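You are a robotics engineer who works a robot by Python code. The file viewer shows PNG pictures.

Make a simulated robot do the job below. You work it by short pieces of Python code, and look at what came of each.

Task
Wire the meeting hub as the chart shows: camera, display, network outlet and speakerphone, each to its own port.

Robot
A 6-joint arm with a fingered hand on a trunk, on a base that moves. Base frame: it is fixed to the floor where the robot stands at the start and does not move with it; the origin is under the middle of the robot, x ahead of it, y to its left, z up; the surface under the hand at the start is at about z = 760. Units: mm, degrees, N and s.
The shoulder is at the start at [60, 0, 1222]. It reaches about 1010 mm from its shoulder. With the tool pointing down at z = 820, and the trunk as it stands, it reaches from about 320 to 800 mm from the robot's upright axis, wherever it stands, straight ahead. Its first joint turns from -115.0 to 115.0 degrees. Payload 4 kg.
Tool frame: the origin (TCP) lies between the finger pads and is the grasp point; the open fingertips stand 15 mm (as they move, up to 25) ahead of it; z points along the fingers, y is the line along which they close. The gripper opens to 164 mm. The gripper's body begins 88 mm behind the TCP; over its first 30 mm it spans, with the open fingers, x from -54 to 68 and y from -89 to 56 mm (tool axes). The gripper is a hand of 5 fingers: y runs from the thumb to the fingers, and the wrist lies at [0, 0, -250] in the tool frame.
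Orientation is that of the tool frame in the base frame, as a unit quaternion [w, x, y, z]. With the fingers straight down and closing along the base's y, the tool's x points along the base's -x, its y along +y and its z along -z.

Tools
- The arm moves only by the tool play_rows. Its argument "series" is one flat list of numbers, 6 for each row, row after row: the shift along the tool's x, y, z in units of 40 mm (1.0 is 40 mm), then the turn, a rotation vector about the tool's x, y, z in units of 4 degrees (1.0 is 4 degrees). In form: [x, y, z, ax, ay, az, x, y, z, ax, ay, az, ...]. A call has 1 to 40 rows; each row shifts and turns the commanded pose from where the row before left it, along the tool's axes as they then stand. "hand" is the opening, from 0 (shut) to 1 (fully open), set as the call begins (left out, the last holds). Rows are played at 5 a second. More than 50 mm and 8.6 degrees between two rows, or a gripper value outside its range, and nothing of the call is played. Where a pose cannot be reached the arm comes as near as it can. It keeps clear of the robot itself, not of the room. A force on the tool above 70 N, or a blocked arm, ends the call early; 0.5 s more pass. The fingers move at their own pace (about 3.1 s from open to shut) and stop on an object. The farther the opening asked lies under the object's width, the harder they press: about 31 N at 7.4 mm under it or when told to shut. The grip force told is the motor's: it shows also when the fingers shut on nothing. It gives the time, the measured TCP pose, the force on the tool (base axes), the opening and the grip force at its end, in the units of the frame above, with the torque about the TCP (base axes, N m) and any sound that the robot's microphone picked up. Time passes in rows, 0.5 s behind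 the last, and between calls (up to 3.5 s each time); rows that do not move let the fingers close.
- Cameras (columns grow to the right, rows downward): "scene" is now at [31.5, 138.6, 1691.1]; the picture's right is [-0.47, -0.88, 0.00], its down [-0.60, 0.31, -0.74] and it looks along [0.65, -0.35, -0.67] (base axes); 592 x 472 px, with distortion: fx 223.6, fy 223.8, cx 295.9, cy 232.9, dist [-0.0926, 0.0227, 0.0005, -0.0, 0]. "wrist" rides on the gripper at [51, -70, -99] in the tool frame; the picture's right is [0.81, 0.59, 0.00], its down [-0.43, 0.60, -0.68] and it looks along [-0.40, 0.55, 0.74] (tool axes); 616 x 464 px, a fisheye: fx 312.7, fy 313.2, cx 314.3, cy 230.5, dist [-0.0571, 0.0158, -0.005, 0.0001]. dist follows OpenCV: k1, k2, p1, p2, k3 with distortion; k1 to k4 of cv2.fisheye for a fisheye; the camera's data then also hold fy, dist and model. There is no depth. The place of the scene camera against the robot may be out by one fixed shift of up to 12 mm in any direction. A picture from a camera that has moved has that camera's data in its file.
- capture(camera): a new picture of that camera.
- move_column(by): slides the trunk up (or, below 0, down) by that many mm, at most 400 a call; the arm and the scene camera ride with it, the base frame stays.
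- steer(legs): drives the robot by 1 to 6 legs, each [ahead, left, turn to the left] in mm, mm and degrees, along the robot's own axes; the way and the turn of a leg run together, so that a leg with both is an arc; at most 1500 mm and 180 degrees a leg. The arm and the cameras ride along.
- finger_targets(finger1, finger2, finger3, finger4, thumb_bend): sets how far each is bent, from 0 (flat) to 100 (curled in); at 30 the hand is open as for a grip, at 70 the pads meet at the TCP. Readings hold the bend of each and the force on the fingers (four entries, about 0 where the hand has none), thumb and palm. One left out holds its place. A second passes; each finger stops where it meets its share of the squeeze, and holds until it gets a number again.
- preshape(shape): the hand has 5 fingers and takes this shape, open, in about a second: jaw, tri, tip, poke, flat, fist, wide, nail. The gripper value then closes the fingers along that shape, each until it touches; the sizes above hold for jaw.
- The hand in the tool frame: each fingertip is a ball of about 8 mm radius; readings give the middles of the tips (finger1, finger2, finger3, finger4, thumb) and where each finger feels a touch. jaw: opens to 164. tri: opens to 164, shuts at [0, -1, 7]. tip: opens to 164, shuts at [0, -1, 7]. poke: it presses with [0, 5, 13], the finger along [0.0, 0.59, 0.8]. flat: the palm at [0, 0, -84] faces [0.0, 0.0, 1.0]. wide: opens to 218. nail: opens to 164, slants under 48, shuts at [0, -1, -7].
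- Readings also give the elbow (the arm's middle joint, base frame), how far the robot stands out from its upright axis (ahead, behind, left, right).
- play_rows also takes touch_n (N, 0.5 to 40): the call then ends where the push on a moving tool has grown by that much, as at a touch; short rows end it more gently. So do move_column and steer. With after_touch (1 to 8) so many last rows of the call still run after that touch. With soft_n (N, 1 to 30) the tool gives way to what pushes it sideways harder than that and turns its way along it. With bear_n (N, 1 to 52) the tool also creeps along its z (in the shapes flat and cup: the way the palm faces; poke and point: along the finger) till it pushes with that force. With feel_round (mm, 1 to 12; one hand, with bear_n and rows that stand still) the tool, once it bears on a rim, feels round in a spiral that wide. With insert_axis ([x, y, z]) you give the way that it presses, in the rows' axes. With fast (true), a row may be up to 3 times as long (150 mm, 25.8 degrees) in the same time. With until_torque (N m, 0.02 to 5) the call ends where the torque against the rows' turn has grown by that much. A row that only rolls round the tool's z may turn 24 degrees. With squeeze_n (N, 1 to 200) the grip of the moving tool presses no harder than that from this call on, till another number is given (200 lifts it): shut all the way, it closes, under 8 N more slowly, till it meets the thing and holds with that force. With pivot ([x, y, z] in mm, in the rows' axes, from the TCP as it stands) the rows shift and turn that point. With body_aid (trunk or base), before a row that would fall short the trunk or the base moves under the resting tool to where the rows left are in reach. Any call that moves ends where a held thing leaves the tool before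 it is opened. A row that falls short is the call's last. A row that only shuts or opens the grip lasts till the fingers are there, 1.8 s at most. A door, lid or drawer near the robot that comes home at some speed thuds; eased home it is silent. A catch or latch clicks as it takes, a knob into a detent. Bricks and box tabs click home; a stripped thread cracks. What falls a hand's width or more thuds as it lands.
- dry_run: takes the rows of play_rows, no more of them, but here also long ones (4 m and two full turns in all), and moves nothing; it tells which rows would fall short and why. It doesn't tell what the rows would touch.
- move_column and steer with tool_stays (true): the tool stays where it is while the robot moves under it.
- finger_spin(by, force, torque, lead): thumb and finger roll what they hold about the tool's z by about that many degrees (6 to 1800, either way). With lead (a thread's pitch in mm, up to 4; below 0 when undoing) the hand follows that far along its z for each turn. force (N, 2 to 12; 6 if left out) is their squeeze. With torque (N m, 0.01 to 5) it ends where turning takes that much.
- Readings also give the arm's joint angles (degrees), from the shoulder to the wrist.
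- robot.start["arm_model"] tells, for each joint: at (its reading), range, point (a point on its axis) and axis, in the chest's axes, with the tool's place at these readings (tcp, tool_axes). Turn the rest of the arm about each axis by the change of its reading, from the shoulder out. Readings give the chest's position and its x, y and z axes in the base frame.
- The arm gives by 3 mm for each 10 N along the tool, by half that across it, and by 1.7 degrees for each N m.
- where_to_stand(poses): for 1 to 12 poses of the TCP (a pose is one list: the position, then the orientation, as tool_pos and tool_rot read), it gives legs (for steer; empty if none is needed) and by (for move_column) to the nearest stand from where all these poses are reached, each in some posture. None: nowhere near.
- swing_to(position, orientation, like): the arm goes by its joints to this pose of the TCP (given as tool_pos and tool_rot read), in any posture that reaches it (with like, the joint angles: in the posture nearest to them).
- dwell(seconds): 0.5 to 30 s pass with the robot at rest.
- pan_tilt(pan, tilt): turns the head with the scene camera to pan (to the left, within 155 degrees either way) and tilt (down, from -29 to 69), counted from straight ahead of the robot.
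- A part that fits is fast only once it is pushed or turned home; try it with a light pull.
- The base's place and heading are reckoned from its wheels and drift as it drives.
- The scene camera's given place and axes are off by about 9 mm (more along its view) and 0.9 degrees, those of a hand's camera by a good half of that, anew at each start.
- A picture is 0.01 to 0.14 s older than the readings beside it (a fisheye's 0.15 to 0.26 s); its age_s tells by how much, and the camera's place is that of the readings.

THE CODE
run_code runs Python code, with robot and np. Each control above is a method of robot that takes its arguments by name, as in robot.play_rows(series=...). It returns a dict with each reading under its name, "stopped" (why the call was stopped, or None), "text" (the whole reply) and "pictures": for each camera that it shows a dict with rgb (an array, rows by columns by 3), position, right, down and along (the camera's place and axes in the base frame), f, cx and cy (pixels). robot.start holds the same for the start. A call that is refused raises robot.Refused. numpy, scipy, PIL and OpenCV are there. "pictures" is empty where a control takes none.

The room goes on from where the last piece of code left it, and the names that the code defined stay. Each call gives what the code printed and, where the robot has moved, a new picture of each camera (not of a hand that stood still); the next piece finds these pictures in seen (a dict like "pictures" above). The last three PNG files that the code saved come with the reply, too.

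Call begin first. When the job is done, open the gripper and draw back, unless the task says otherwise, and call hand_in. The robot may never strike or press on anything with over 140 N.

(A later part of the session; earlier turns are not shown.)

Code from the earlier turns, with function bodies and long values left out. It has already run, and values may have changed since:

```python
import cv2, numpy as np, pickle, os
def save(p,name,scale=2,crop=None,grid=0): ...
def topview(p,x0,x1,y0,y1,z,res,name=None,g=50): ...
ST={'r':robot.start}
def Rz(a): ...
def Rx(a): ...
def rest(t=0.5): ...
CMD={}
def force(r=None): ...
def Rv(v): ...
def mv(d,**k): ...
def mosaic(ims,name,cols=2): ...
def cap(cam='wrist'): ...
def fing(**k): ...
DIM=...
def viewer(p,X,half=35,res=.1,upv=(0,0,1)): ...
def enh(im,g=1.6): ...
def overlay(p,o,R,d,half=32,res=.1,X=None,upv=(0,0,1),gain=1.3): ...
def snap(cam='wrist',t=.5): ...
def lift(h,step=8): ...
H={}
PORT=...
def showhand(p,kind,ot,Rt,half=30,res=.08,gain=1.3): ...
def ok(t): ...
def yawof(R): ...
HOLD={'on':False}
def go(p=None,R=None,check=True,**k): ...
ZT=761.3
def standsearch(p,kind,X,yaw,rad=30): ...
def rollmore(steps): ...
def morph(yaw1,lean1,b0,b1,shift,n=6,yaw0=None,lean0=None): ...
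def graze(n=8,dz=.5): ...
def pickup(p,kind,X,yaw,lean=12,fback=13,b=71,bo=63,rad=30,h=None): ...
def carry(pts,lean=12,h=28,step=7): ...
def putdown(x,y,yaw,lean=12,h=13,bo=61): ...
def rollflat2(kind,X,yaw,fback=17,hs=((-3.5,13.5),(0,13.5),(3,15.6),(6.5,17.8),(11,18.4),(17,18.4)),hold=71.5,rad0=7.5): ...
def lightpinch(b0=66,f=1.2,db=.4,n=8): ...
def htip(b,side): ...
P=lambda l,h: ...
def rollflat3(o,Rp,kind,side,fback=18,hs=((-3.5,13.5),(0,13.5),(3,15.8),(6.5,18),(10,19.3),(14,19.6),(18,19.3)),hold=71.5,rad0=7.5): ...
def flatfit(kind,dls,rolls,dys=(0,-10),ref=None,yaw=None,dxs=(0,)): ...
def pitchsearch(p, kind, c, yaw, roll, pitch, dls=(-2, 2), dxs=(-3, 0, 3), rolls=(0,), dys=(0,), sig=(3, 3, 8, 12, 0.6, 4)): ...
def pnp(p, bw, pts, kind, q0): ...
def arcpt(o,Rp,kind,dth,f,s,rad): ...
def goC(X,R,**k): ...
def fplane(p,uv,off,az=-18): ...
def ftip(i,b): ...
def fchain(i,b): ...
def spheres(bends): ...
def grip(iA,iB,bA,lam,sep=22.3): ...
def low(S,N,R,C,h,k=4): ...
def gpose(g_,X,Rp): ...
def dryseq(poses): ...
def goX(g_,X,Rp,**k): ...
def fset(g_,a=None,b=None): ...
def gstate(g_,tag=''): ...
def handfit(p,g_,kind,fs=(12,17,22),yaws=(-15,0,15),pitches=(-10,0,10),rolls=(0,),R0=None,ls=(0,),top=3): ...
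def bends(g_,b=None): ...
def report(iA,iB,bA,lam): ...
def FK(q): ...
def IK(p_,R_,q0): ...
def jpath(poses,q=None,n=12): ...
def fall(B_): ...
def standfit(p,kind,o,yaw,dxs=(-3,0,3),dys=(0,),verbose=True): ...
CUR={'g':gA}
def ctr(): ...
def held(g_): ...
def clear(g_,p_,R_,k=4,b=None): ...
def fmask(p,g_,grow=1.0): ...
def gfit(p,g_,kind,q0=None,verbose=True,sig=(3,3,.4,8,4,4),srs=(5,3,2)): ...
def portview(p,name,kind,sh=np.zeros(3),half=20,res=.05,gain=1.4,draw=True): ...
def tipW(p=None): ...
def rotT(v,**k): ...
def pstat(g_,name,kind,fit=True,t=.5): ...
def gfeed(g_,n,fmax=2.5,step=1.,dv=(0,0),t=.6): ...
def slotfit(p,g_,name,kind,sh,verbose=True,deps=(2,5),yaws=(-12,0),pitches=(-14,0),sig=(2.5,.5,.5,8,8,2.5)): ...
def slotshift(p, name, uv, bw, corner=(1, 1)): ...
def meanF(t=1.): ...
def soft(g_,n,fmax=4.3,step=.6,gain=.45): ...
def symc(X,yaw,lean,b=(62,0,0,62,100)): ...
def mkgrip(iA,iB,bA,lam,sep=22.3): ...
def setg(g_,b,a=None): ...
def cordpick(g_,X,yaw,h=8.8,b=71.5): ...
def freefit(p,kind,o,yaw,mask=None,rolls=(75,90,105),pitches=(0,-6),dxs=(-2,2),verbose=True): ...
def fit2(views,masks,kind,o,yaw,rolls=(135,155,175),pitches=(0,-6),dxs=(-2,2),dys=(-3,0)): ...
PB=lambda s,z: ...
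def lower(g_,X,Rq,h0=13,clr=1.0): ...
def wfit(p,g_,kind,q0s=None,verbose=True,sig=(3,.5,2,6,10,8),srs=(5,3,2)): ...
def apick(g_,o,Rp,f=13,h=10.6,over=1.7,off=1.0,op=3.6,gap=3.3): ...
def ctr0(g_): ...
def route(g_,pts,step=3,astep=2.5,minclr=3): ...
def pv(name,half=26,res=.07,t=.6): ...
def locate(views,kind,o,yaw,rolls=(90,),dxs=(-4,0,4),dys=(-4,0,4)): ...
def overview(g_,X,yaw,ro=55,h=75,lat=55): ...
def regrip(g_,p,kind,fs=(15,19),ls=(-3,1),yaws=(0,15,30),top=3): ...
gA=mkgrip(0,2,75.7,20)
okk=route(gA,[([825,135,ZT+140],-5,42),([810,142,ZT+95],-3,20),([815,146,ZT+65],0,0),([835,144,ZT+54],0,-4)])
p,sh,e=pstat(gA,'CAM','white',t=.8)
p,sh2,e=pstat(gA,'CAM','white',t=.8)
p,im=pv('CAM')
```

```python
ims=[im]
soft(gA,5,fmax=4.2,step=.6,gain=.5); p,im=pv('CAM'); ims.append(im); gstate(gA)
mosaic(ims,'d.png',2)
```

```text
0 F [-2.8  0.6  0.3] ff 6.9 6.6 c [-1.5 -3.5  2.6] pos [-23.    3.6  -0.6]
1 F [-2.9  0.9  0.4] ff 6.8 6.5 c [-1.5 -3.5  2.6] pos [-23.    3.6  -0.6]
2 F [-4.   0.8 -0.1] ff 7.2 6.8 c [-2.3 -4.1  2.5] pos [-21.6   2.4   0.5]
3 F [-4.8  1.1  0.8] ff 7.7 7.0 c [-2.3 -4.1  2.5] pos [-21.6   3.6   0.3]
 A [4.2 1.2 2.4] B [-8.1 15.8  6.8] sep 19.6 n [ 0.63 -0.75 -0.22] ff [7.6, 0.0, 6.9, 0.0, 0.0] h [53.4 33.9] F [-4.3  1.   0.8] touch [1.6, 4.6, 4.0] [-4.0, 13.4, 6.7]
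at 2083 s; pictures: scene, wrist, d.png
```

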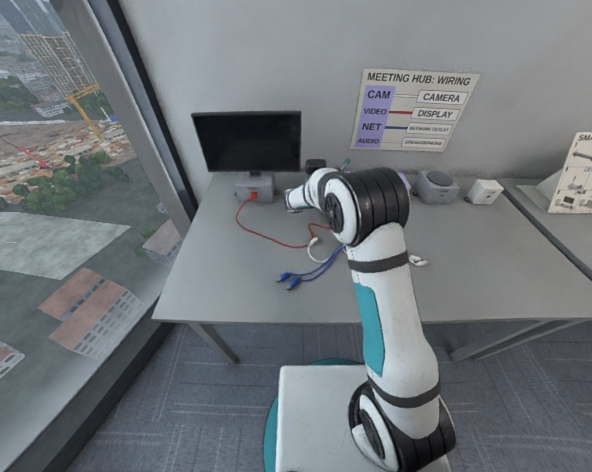

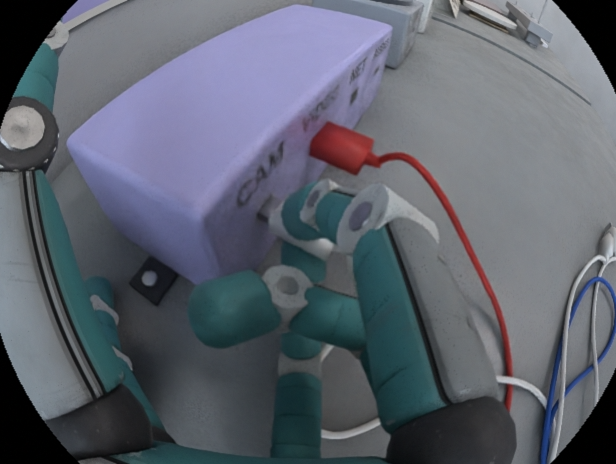

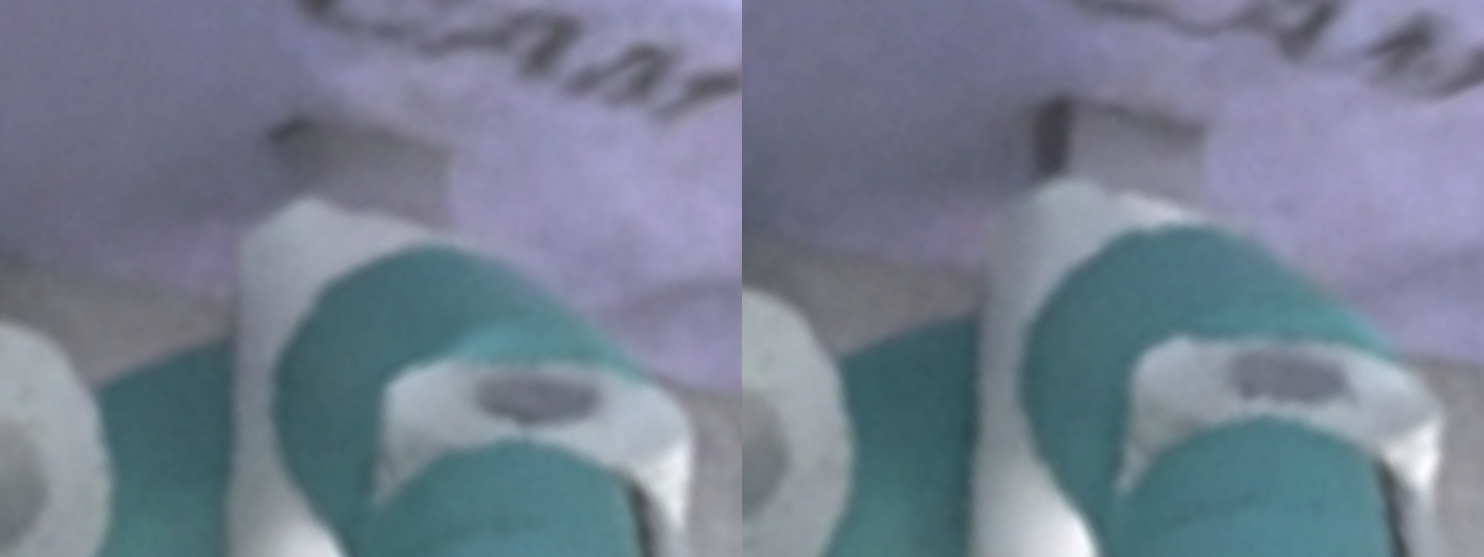

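```python
def rotC(v,c,**k):
    Q=Rv(v); k.setdefault('astep',1); return go(c+Q@(CMD['p']-c),Q@CMD['R'],show=False,**k)
for i in range(6):
    F=meanF(.8); print(F.round(1))
    if -F[0]<1.3: break
    mv([-.7,*np.clip(.4*F[1:],-.5,.5)],step=1,show=False)
c=CMD['p']+CMD['R']@(H['o']); rotC([5,0,0],c); rest(.7); gstate(gA,'unrolled')
p,im=pv('CAM',half=30,res=.09); ims=[im]
HOLD['on']=False
fset(gA,None,62.7); rest(.8); gstate(gA,'B open'); p,im=pv('CAM',half=30,res=.09); ims.append(im)
mosaic(ims,'a.png',2)
```

```text
[-4.4  0.9  0.5]
[-3.4  1.   0.2]
[-1.7  0.5 -0.2]
[-1.1  0.1 -0.3]
unrolled A [ 4.  -0.1  1.6] B [-8.7 16.5  6.6] sep 21.5 n [ 0.59 -0.77 -0.23] ff [6.7, 0.1, 6.4, 0.1, 0.1] h [55.4 33.9] F [-2.5 -0.   0. ] touch [0.4, 4.7, 4.9] [-5.2, 11.4, 5.8]
B open A [-0.3  0.8  0.3] B [-12.9  19.4   6.5] sep 23.3 n [ 0.54 -0.8  -0.27] ff [0.1, 0.0, 0.0, 0.1, 0.0] h [51.6 28.4] F [ 0.4 -0.2  0. ] touch None None
at 2093 s; pictures: scene, wrist, a.png
```

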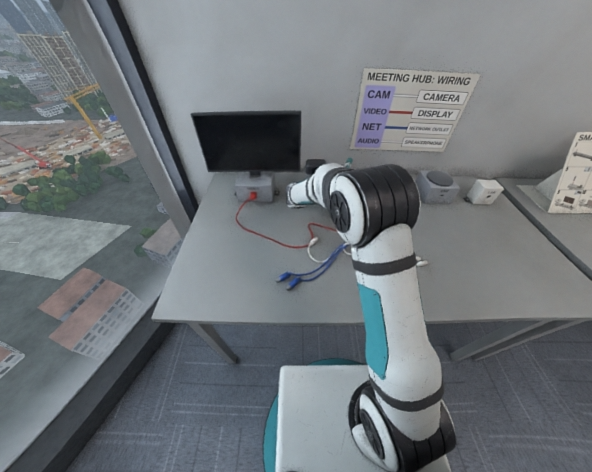

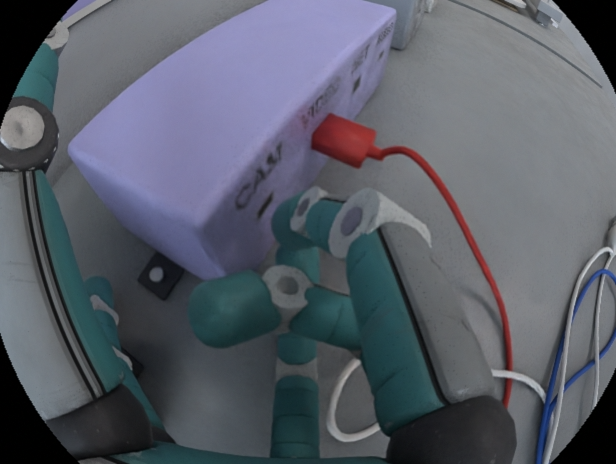

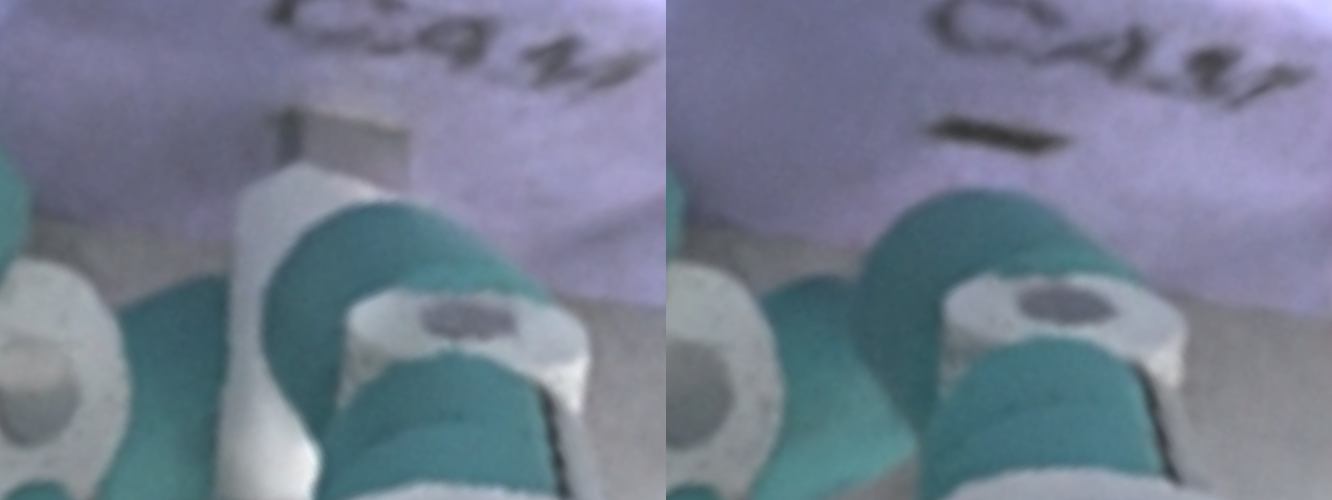

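```python
mv([-2,0,8],step=2,show=False); mv([-20,0,20],step=5,show=False)
for X,ro in (([815,150,ZT+100],20),([790,165,ZT+120],45)):
    print(clear(gA,*gpose(gA,X,Rx(ro)),k=2)); goX(gA,X,Rx(ro),step=8,astep=4)
fset(gA,60,40); p=snap(); ps=cap('scene')
topview(p,640,900,20,300,ZT+5,.35,'a.png'); save(ps,'c.png',4,crop=(200,150,480,330))
```

```text
[(22.5, 'camhead', 'f4.2'), (46.5, 'hub', 'f4.tip')]
[(32.7, 'camhead', 'f4.tip'), (73.0, 'neck', 'f4.tip')]
at 2101 s; pictures: scene, wrist, a.png, c.png
```

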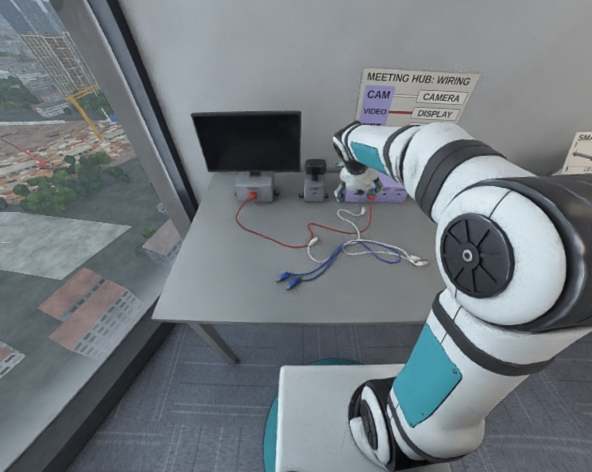

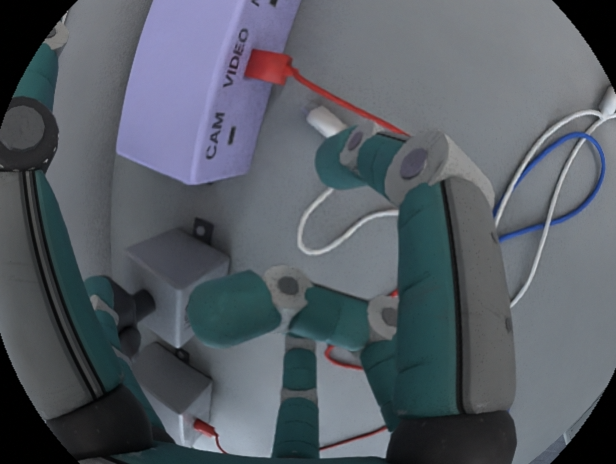

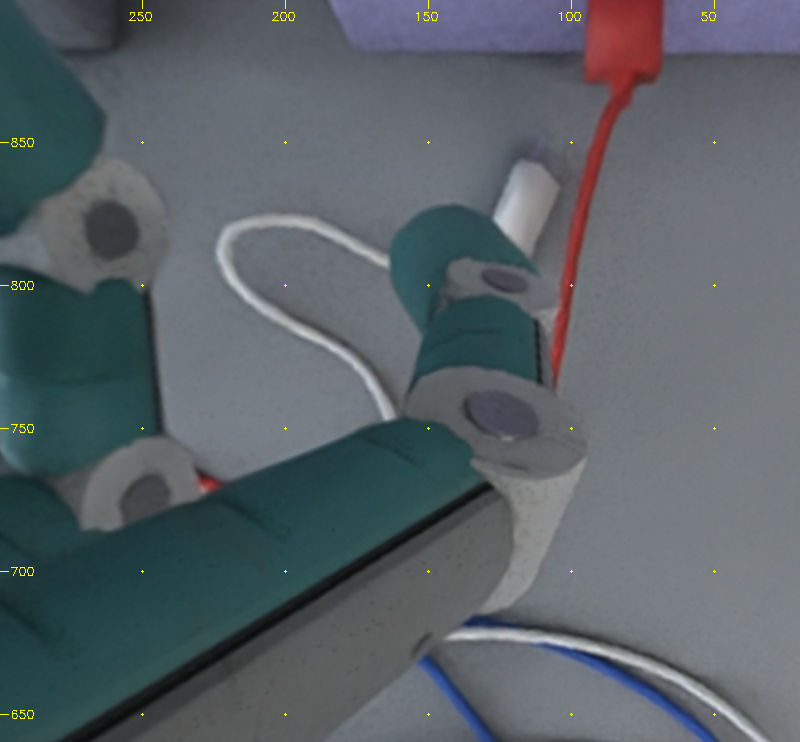

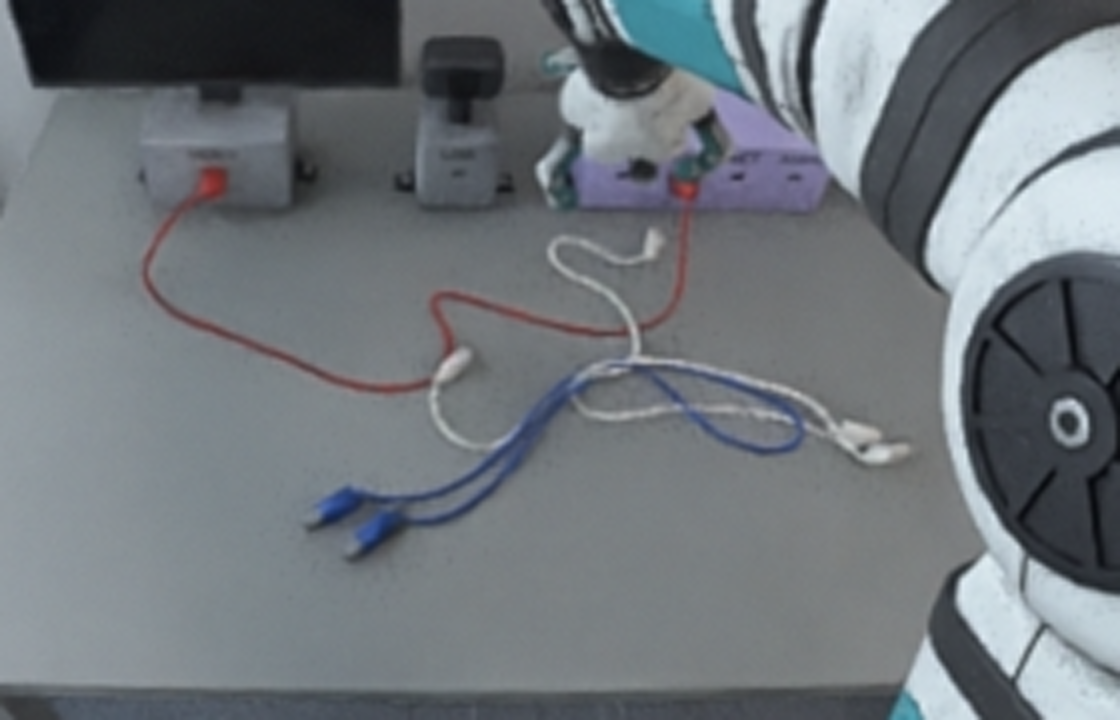

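```python
gR=mkgrip(3,1,68.2,178); Rq=Rz(-22)@Rx(90*gR['side'])
goX(gA,[760,160,ZT+150],Rz(-20)@Rx(72),step=10,astep=5); setg(gR,63,63)
p1,R1_=gpose(gR,[770,140,ZT+140],Rq); go(p1,R1_,step=10,astep=6,show=False); print(ST['r']['joint angles'])
goX(gR,[808,128,ZT+70],Rq,step=8); p=snap()
o1,R1=standsearch(p,'white',[828,119,ZT+8],-22,rad=26)
o4,R4=freefit(p,'white',o1,yawof(R1),rolls=(75,90,105),pitches=(0,),dxs=(-2,2))
mosaic([overlay(p,o1,R1,DIM['white'],30,.1),overlay(p,o4,R4,DIM['white'],30,.1)],'a.png',2)
```

```text
[[111.8, -37.0, -11.5], [13.0, 18.5, 6.2], [12.8, -17.0, -48.1], [-20.6, -7.1, 6.7], [0.0, -118.7, -13.0]] [0.0, 0.0, 0.1, 0.0, 0.0, 0.1]
[4.7, 17.3, 0.0, 82.6, -0.3, 78.4, -18.8]
white front [841.2 114.4] yaw -22.0 table 761.3 n 31
[(1554, 35, [841.4, 114.3, -21.8]), (1308, 29, [841.3, 114.4, -21.2]), (1215, 23, [837.4, 116.1, -20.4]), (1017, 33, [846.0, 112.4, -22.3])]
[(932, 36, [840.7, 112.8, -23.4, 761.2, 76.0, 2.7]), (892, 34, [840.8, 112.8, -23.2, 761.2, 76.2, 2.7]), (782, 31, [840.6, 114.5, -20.5, 761.3, 94.3, -1.1])]
at 2118 s; pictures: scene, wrist, a.png
```

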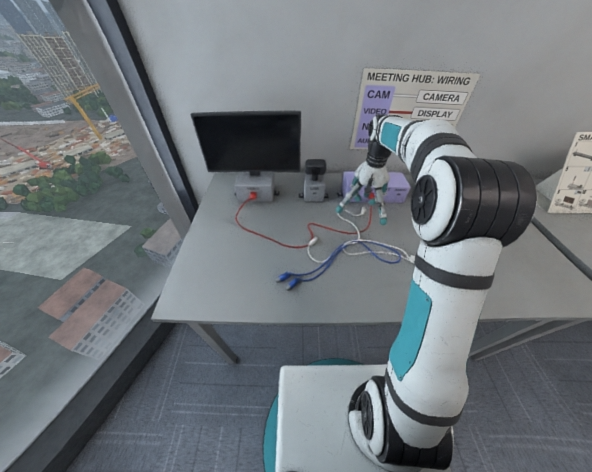

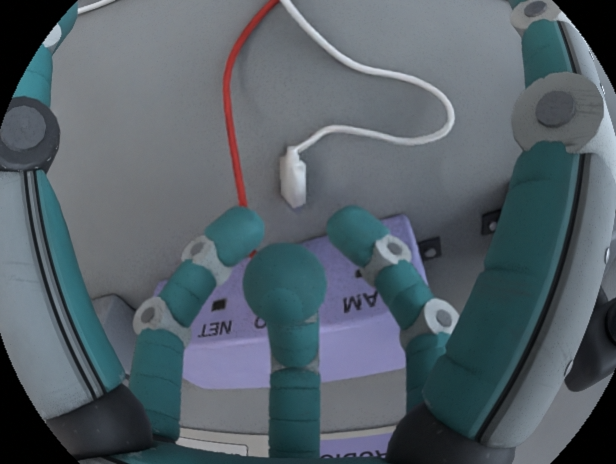

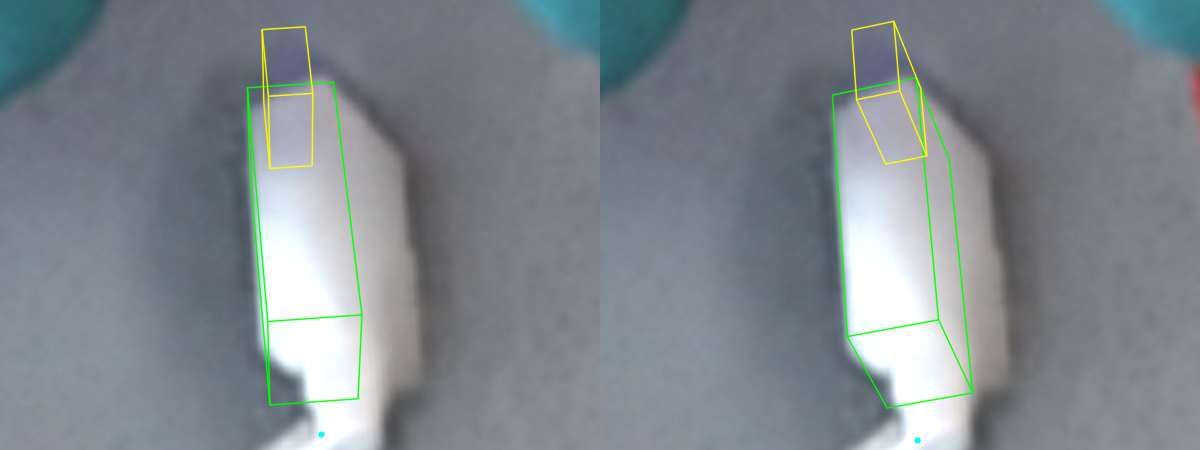

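```python
def spick(g_,o,yaw,f=14,h=11,bo=63.3,b=70.3):
    Rq=Rz(yaw)@Rx(90*g_['side']); X=o+Rz(yaw)@[-f,0,0]; X[2]=ZT; CUR['g']=g_
    print(clear(g_,*gpose(g_,X+[0,0,h],Rq),k=3))
    fset(g_,bo,bo); goX(g_,X+[0,0,34],Rq,step=8,astep=4); hs=[]
    for z in (34,27):
        mv([0,0,-7],step=3,show=False); rest(.5); hs.append(ctr0(g_)-X-[0,0,z-7])
    mv(np.array([0,0,h-20])-np.mean(hs,0)*.8,step=2,show=False); rest(.5); gstate(g_,'down')
    fset(g_,b,b); rest(1); gstate(g_,'shut'); mv([0,0,10],step=2,show=False); rest(.5); gstate(g_,'lift')
def scarry(g_,pts,step=5):
    for x,y,h,yw in pts: goX(g_,[x,y,ZT+h],Rz(yw)@Rx(90*g_['side']),step=step,astep=4)
    rest(.5); gstate(g_,'carried')
def sdown(g_,h=11.5,bo=62):
    mv([0,0,h-(ctr()[2]-ZT)],step=2,touch_n=2.5,show=False); rest(.5); gstate(g_,'set'); fset(g_,bo,bo); rest(.7); lift(14,step=3); lift(45)
HOLD['on']=False
spick(gR,o1+Rz(-22)@[0,-2.5,0],-22)
if held(gR):
    scarry(gR,[(815,140,32,-20),(795,190,36,-14),(783,226,26,-8)]); sdown(gR)
p=snap(); topview(p,660,880,100,340,ZT+8,.3,'a.png')
```

```text
[(3.0, 'desk', 'f4.tip'), (12.0, 'hub', 'f3.0'), (97.8, 'camhead', 'f2.0')]
down A [-21.6  -6.    6. ] B [13.  18.5  6.2] sep 42.4 n [-0.82 -0.58 -0.  ] ff [0.1, 0.1, 0.1, 0.0, 0.0] h [11.7 11.7] F [ 0.4 -0.2  1.2] touch None None
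shut A [-9.9 -3.8  8.6] B [7.2 8.4 8.4] sep 21.0 n [-0.81 -0.58  0.01] ff [0.1, 7.3, 0.1, 7.9, 0.0] h [9.3 9.6] F [-0.2 -0.3  1.4] touch [-5.1, -1.9, 9.7] [1.3, 3.6, 7.4]
lift A [-9.9 -3.8  8.6] B [7.2 8.4 8.4] sep 21.0 n [-0.81 -0.58  0.01] ff [0.1, 7.2, 0.0, 7.2, 0.1] h [19.5 19.8] F [-0.2 -0.2 -0.3] touch [-4.4, -0.4, 8.0] [2.4, 3.8, 8.0]
carried A [-9.9 -3.8  8.6] B [7.2 8.4 8.4] sep 21.0 n [-0.81 -0.58  0.01] ff [0.1, 7.2, 0.0, 7.4, 0.1] h [25.3 25.5] F [ 0.3 -0.3 -0.1] touch [-5.3, -1.2, 8.6] [1.9, 4.6, 8.3]
set A [-9.9 -3.8  8.6] B [7.2 8.4 8.4] sep 21.0 n [-0.81 -0.58  0.01] ff [0.0, 7.2, 0.1, 7.2, 0.1] h [10.4 10.6] F [ 0.2 -0.1 -0.1] touch [-5.5, -0.6, 8.6] [2.6, 4.5, 7.8]
at 2144 s; pictures: scene, wrist, a.png
```

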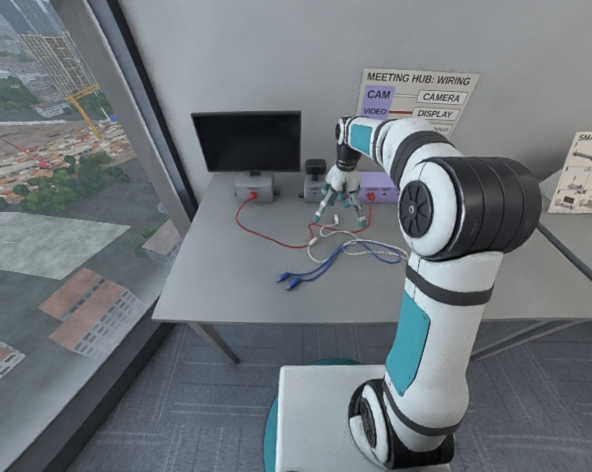

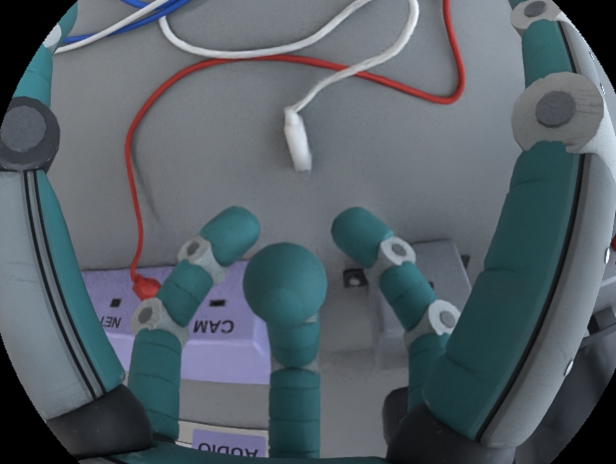

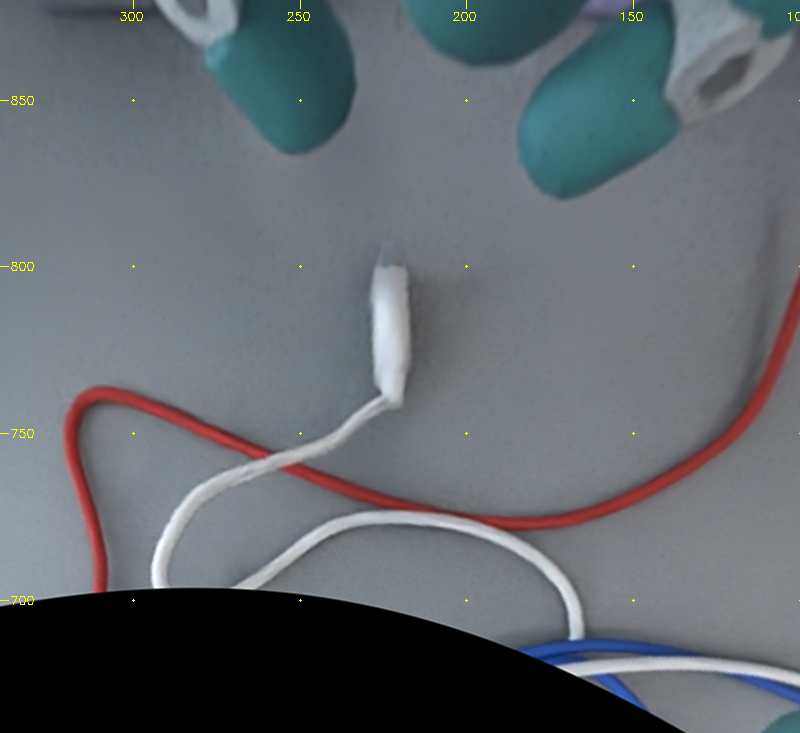

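```python
o1,R1=standsearch(p,'white',[783,223,ZT+8],0,rad=26); o4,R4=freefit(p,'white',o1,yawof(R1),rolls=(70,90,105),pitches=(0,),dxs=(-2,2)); pTop=p
mosaic([overlay(p,o4,R4,DIM['white'],30,.1)],'a.png',1)
_bends=bends
def bends(g_,b=None):
    B_=_bends(g_,b)
    if 'push' in g_: B_[B_.index(100)]=g_['push']
    for k,v in g_.get('extra',{}).items(): B_[k]=v
    return B_
def backof(g_): return _bends(g_).index(100)
yaw=yawof(R4); Xp=o4+Rz(yaw)@[-13,0,0]; Xp[2]=ZT+10.3
for lam in (5,8,11):
    for dl in (0,5,9):
        g_=mkgrip(0,2,75.3,lam); g_['push']=0; S,N=spheres(bends(g_)); R_=Rz(yaw)@Rx(90-dl)@g_['M'].T
        print(lam,dl,[x for x in low(S,N,R_,g_['C'],10.3,12) if x[0][-3:]=='tip'],clear(g_,*gpose(g_,Xp,Rz(yaw)@Rx(90-dl)),k=3)[1:])
for lam in (18,23,28):
    g_=mkgrip(0,2,75.3,lam); print(lam,[(b,(Rx(-9)@g_['M'].T@(ftip(1,b)-g_['C'])).round(1).tolist()) for b in (50,55,58,61,63)])
```

```text
white front [795.7 223.8] yaw 2.8 table 761.2 n 52
[(2293, 49, [795.7, 223.8, 2.8]), (1932, 45, [796.8, 223.8, 2.8]), (1305, 31, [799.9, 223.3, 0.9]), (1089, 33, [792.4, 223.2, 1.1])]
[(1521, 51, [795.3, 223.8, 2.5, 761.2, 89.1, -0.9]), (1520, 51, [794.9, 223.9, 2.4, 761.3, 89.1, -1.6]), (1520, 51, [794.8, 223.9, 2.3, 761.3, 89.0, -1.8])]
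5 0 [('f5.tip', -5.7), ('f3.tip', 2.3), ('f1.tip', 2.3), ('f2.tip', 2.5)] [(14.1, 'cambase', 'f4.tip'), (18.7, 'hub', 'f5.tip')]
5 5 [('f2.tip', 0.7), ('f3.tip', 1.3), ('f1.tip', 3.3), ('f5.tip', 3.6)] [(10.5, 'cambase', 'f4.tip'), (18.6, 'hub', 'f5.tip')]
5 9 [('f2.tip', -0.8), ('f3.tip', 0.6), ('f1.tip', 4.0), ('f5.tip', 11.0)] [(7.7, 'cambase', 'f4.tip'), (18.7, 'hub', 'f5.tip')]
8 0 [('f2.tip', -3.2), ('f5.tip', -2.1), ('f3.tip', 2.3), ('f1.tip', 2.3)] [(14.2, 'cambase', 'f4.tip'), (18.3, 'hub', 'f5.tip')]
8 5 [('f2.tip', -5.0), ('f3.tip', 1.3), ('f1.tip', 3.3), ('f5.tip', 7.1)] [(10.1, 'cambase', 'f4.tip'), (18.3, 'hub', 'f5.tip')]
8 9 [('f2.tip', -6.4), ('f3.tip', 0.6), ('f1.tip', 4.0), ('f5.tip', 14.4)] [(6.9, 'cambase', 'f4.tip'), (18.4, 'hub', 'f5.tip')]
11 0 [('f2.tip', -8.9), ('f5.tip', 1.3), ('f3.tip', 2.3), ('f1.tip', 2.3)] [(14.4, 'cambase', 'f4.tip'), (18.2, 'hub', 'f5.tip')]
11 5 [('f2.tip', -10.6), ('f3.tip', 1.3), ('f1.tip', 3.3), ('f5.tip', 10.6)] [(9.9, 'cambase', 'f4.tip'), (18.2, 'hub', 'f5.tip')]
11 9 [('f2.tip', -12.0), ('f3.tip', 0.6), ('f1.tip', 4.0), ('f5.tip', 17.9)] [(6.4, 'cambase', 'f4.tip'), (18.3, 'hub', 'f5.tip')]
18 [(50, [-42.3, -21.2, -2.7]), (55, [-33.0, -17.8, 0.0]), (58, [-27.4, -15.8, 1.6]), (61, [-21.8, -13.8, 3.2]), (63, [-18.1, -12.5, 4.3])]
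23 [(50, [-40.5, -24.5, -2.1]), (55, [-31.5, -20.4, 0.4]), (58, [-26.1, -18.0, 1.9]), (61, [-20.6, -15.5, 3.5]), (63, [-17.0, -13.9, 4.5])]
28 [(50, [-38.5, -27.6, -1.7]), (55, [-29.8, -22.8, 0.8]), (58, [-24.5, -19.9, 2.3]), (61, [-19.3, -17.1, 3.7]), (63, [-15.8, -15.2, 4.7])]
at 2144 s; pictures: a.png
```

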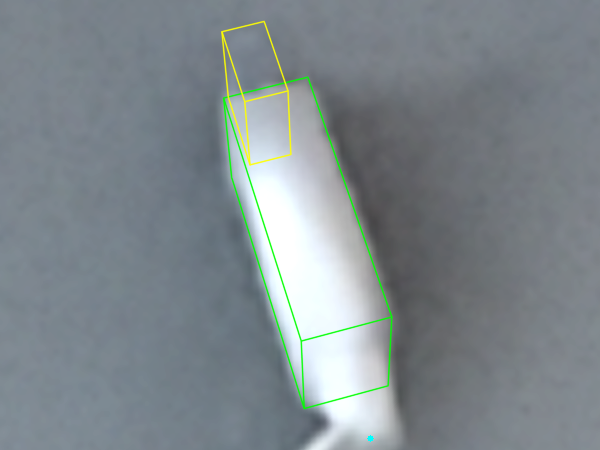

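```python
def apick(g_,o,Rp,f=13,h=10.6,over=1.8,off=1.0,op=3.6,gap=3.3,dl=0):
    side=g_['side']; yaw=yawof(Rp); Rpk=Rz(yaw)@Rx((90-dl)*side); nW=(Rz(yaw)@Rx(90*side))[:,2]; X=o+Rz(yaw)@[-f,0,0]; X[2]=ZT; CUR['g']=g_
    fset(g_,g_['bA'],g_['bB']-op); print(clear(g_,*gpose(g_,X+[0,0,h],Rpk),k=3))
    goX(g_,X+nW*gap+[0,0,30],Rpk,step=8,astep=4); hs=[]
    for z in (30,24):
        mv([0,0,-6],step=3,show=False); rest(.5); hs.append(ctr0(g_)-X-nW*gap-[0,0,z-6])
    err=np.mean(hs,0); print('err',err.round(1))
    mv(np.array([0,0,h-18])-err*.8,step=1.5,show=False); rest(.5); gstate(g_,'down')
    for i in range(2):
        if max(ST['r']['finger forces'][:5])>.6 or force()[2]>1.: mv([0,0,1.],step=1,show=False); rest(.5); gstate(g_,'up')
    mv(-nW*(gap-off),step=1,show=False); rest(.5)
    fset(g_,None,g_['bB']-1.8); rest(.5); gstate(g_,'near')
    if force()[2]>1.: mv([0,0,1.],step=1,show=False); rest(.5); gstate(g_,'up')
    g_['b']=g_['bB']+over; fset(g_,None,g_['b']); rest(.7); gstate(g_,'shut')
    g_['Rpk']=Rpk; g_['X']=X; g_.pop('q',None)
    for i in range(2):
        mv([0,0,4],step=1,show=False); rest(.6); gstate(g_,'lift')
def setfree(B_):
    fall([min(b,30) if ST['r']['bend'][i]<90 else 30 for i,b in enumerate(B_)]); rest(1.5); fall(B_); rest(1.2); print(ST['r']['fingertips'],ST['r']['finger forces'])
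gA=mkgrip(0,2,75.3,4); gA['push']=0; yaw=yawof(R4); Rpk=Rz(yaw)@Rx(84)
p1,R1_=gpose(gA,Xp+[-20,0,140],Rpk); go(p1,CMD['R'],step=10,show=False); setfree(bends(gA,58))
jpath([(p1,R1_@Rz(60)),(p1,R1_),gpose(gA,Xp,Rpk)])
go(p1,R1_@Rz(60),step=10,astep=6,show=False); go(p1,R1_,step=10,astep=6,show=False)
goX(gA,Xp+[0,6,32],Rpk,step=8); p=snap(); print(ST['r']['joint angles'])
o1,R1=standfit(p,'white',o4,yaw,dxs=(-2,0,2)); mosaic([overlay(p,o4,R4,DIM['white'],30,.1)],'a.png',1)
```

```text
[[-0.2, 0.1, 0.3], [70.0, 94.5, -11.4], [-21.1, 28.5, 7.0], [-111.3, -36.1, -11.0], [0.0, -118.7, -13.0]] [0.0, 0.0, 0.0, 0.1, 0.0, 0.0]
[  4.  11.   0.  91.  15.  70. -78.]  J7 -78.0 -29.0 min|J6| 70.0 J4max 91.0
[   4.   11.    0.   91.   15.   70. -138.]  J7 -138.0 -83.0 min|J6| 70.0 J4max 91.0
[   4.   21.    0.   99.   18.   53. -144.]  J7 -144.0 -139.0 min|J6| 53.0 J4max 99.0
[3.1, 18.2, 0.0, 97.4, 17.1, 56.4, -141.4]
[(909, 41, [794.6, 225.6, 3.7]), (909, 41, [794.6, 225.6, 3.7]), (427, 22, [798.4, 225.9, 3.6])]
at 2160 s; pictures: scene, wrist, a.png
```

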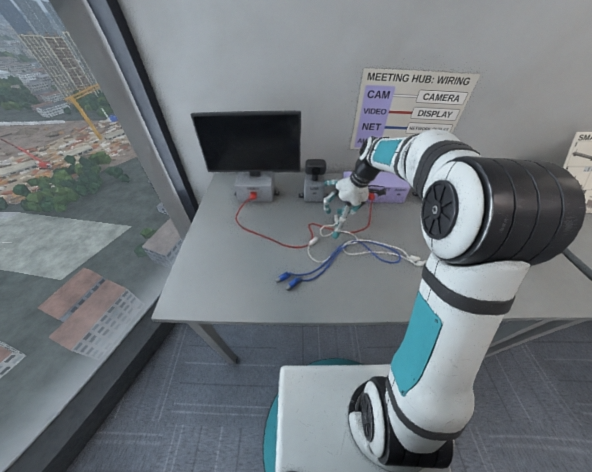

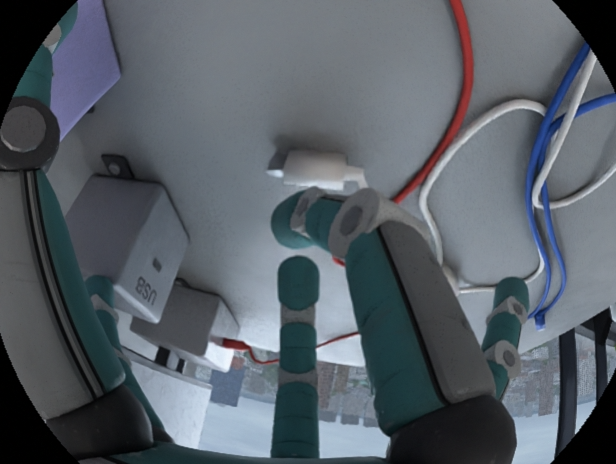

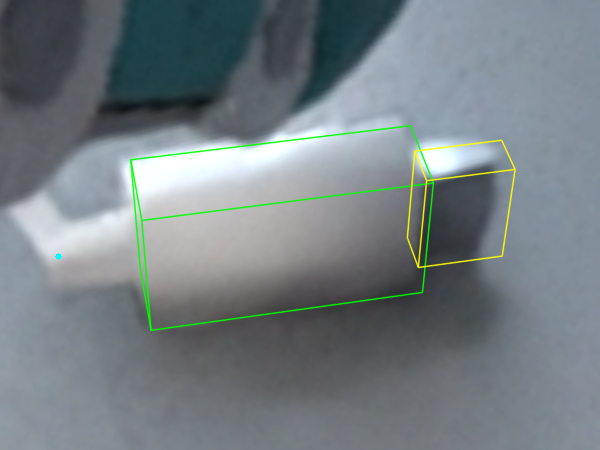

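```python
om=(o1+o4)/2
apick(gA,om,R4,f=13,h=10.8,over=1.9,dl=6)
p=cap(); mosaic([enh(viewer(p,ctr(),30,.09)[0],1.2)],'a.png',1)
```

```text
[(1.6, 'desk', 'f3.tip'), (9.0, 'cambase', 'f4.tip'), (19.1, 'hub', 'f5.tip')]
err [ 0.3 -0.   1.2]
down A [-1.3  0.2  0.4] B [-18.2  24.5   6.9] sep 30.3 n [ 0.56 -0.8  -0.21] ff [0.0, 0.0, 0.0, 0.0, 0.1] h [9.  9.3] F [-0.  -0.2 -0.2] touch None None
near A [-1.3  0.2  0.4] B [-16.3  22.6   7.4] sep 27.9 n [ 0.54 -0.8  -0.25] ff [0.1, 0.1, 0.0, 0.0, 0.0] h [9.4 8.5] F [-0.  -0.2 -0.1] touch None None
shut A [-0.8  2.1 -0.8] B [-12.9  19.1   7.3] sep 22.4 n [ 0.54 -0.76 -0.36] ff [7.5, 0.0, 9.0, 0.0, 0.1] h [10.5  7.3] F [ 0.1 -0.3  1.3] touch [-3.0, 7.4, 7.1] [-8.4, 16.5, 7.1]
lift A [-0.8  2.9 -1.3] B [-12.3  19.8   7.5] sep 22.3 n [ 0.52 -0.76 -0.4 ] ff [7.3, 0.0, 7.3, 0.0, 0.1] h [16.4 12.4] F [ 0.1 -0.  -0.2] touch [-2.9, 8.0, 6.5] [-8.6, 14.7, 6.6]
lift A [-0.8  2.9 -1.3] B [-12.3  19.8   7.5] sep 22.3 n [ 0.52 -0.76 -0.4 ] ff [7.4, 0.0, 7.3, 0.0, 0.0] h [18.7 14.7] F [-0.  -0.2  0. ] touch [-3.3, 8.4, 5.8] [-9.8, 15.1, 6.2]
at 2175 s; pictures: scene, wrist, a.png
```

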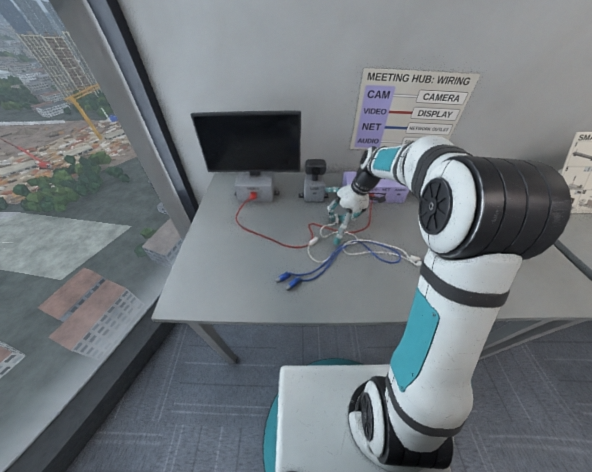

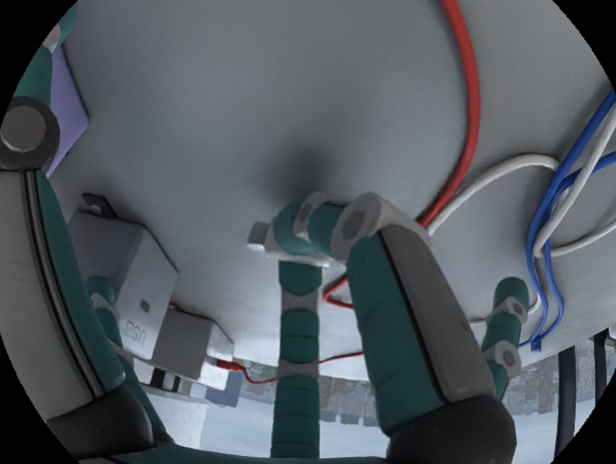

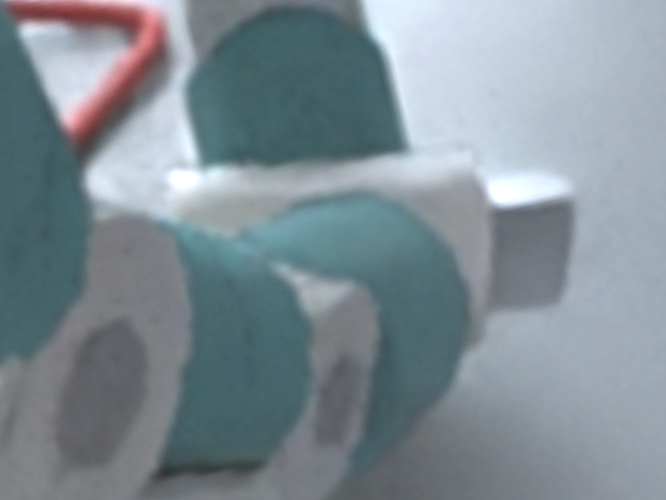

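```python
HOLD['on']=True
okk=route(gA,[([778,215,ZT+55],3,84),([765,185,ZT+70],10,50),([770,160,ZT+68],17,10),([785,150,ZT+62],18,-2)])
p=snap(); gstate(gA); gfit(p,gA,'white',[13,-2,0,0,0,0]); gfit(p,gA,'white')
def pinfo(g_):
    r=ST['r']; k=backof(g_); t=np.array(r['fingertips']); P_=(t[k]-H['o'])@H['R']; tc=(r.get('touch') or [None]*5)[k]
    print('  pusher bend',r['bend'][k],'tip in plug frame',P_.round(1),'ff',r['finger forces'][k],'touch',None if tc is None else ((np.array(tc)-H['o'])@H['R']).round(1))
ims=[showhand(p,'white',H['o'],H['R'],30,.09)]
for b in (35,48,53):
    fing(finger2=float(b)); rest(.8); gA['push']=b; gstate(gA,b); pinfo(gA)
p=cap(); gfit(p,gA,'white'); pinfo(gA); ims.append(showhand(p,'white',H['o'],H['R'],30,.09)); mosaic(ims,'a.png',2)
```

```text
[778. 215. 816.] 3 84 (20.7, 'camhead', 'f4.tip') ff 7.4 7.3 F [-0.4  0.2 -0.4] J [   5.   18.    0.   97.   17.   59. -143.]
[765. 185. 831.] 10 50 (26.2, 'cambase', 'f4.tip') ff 7.2 7.4 F [-0.2 -0.1 -0.1] J [  -8.   13.    0.  101.  -24.   57. -121.]
[770. 160. 829.] 17 10 (34.3, 'cambase', 'f4.2') ff 7.4 7.5 F [-0.2  0.5  0. ] J [-20.  18.   0. 112. -72.  66. -90.]
[785. 150. 823.] 18 -2 (23.6, 'desk', 'f3.1') ff 7.4 7.6 F [-0.6 -0.1  0.1] J [-21.  24.   0. 112. -83.  72. -82.]
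 A [-2.4  2.5 -1.8] B [-12.5  19.5   6.4] sep 21.4 n [ 0.47 -0.79 -0.38] ff [7.5, 0.1, 7.6, 0.1, 0.0] h [70.9 49.6] F [ 0.1 -0.   0.1] touch [-3.6, 8.4, 5.7] [-9.9, 16.1, 6.1]
Traceback (most recent call last):
  File "code267", line 3, in <module>
    p=snap(); gstate(gA); gfit(p,gA,'white',[13,-2,0,0,0,0]); gfit(p,gA,'white')
                          ~~~~^^^^^^^^^^^^^^^^^^^^^^^^^^^^^^
  File "code211", line 11, in gfit
    t=np.array(p['read']['fingertips']); mid=(t[g_['iA']]+t[g_['iB']])/2; tc=toolcam(p); d=DIM[kind]; mk=fmask(p,g_)
                                                                                                         ~~~~~^^^^^^
  File "code211", line 3, in fmask
    for i in (g_['iA'],B_.index(100)):
                       ~~~~~~~~^^^^^
ValueError: 100 is not in list
at 2188 s; pictures: scene, wrist
```

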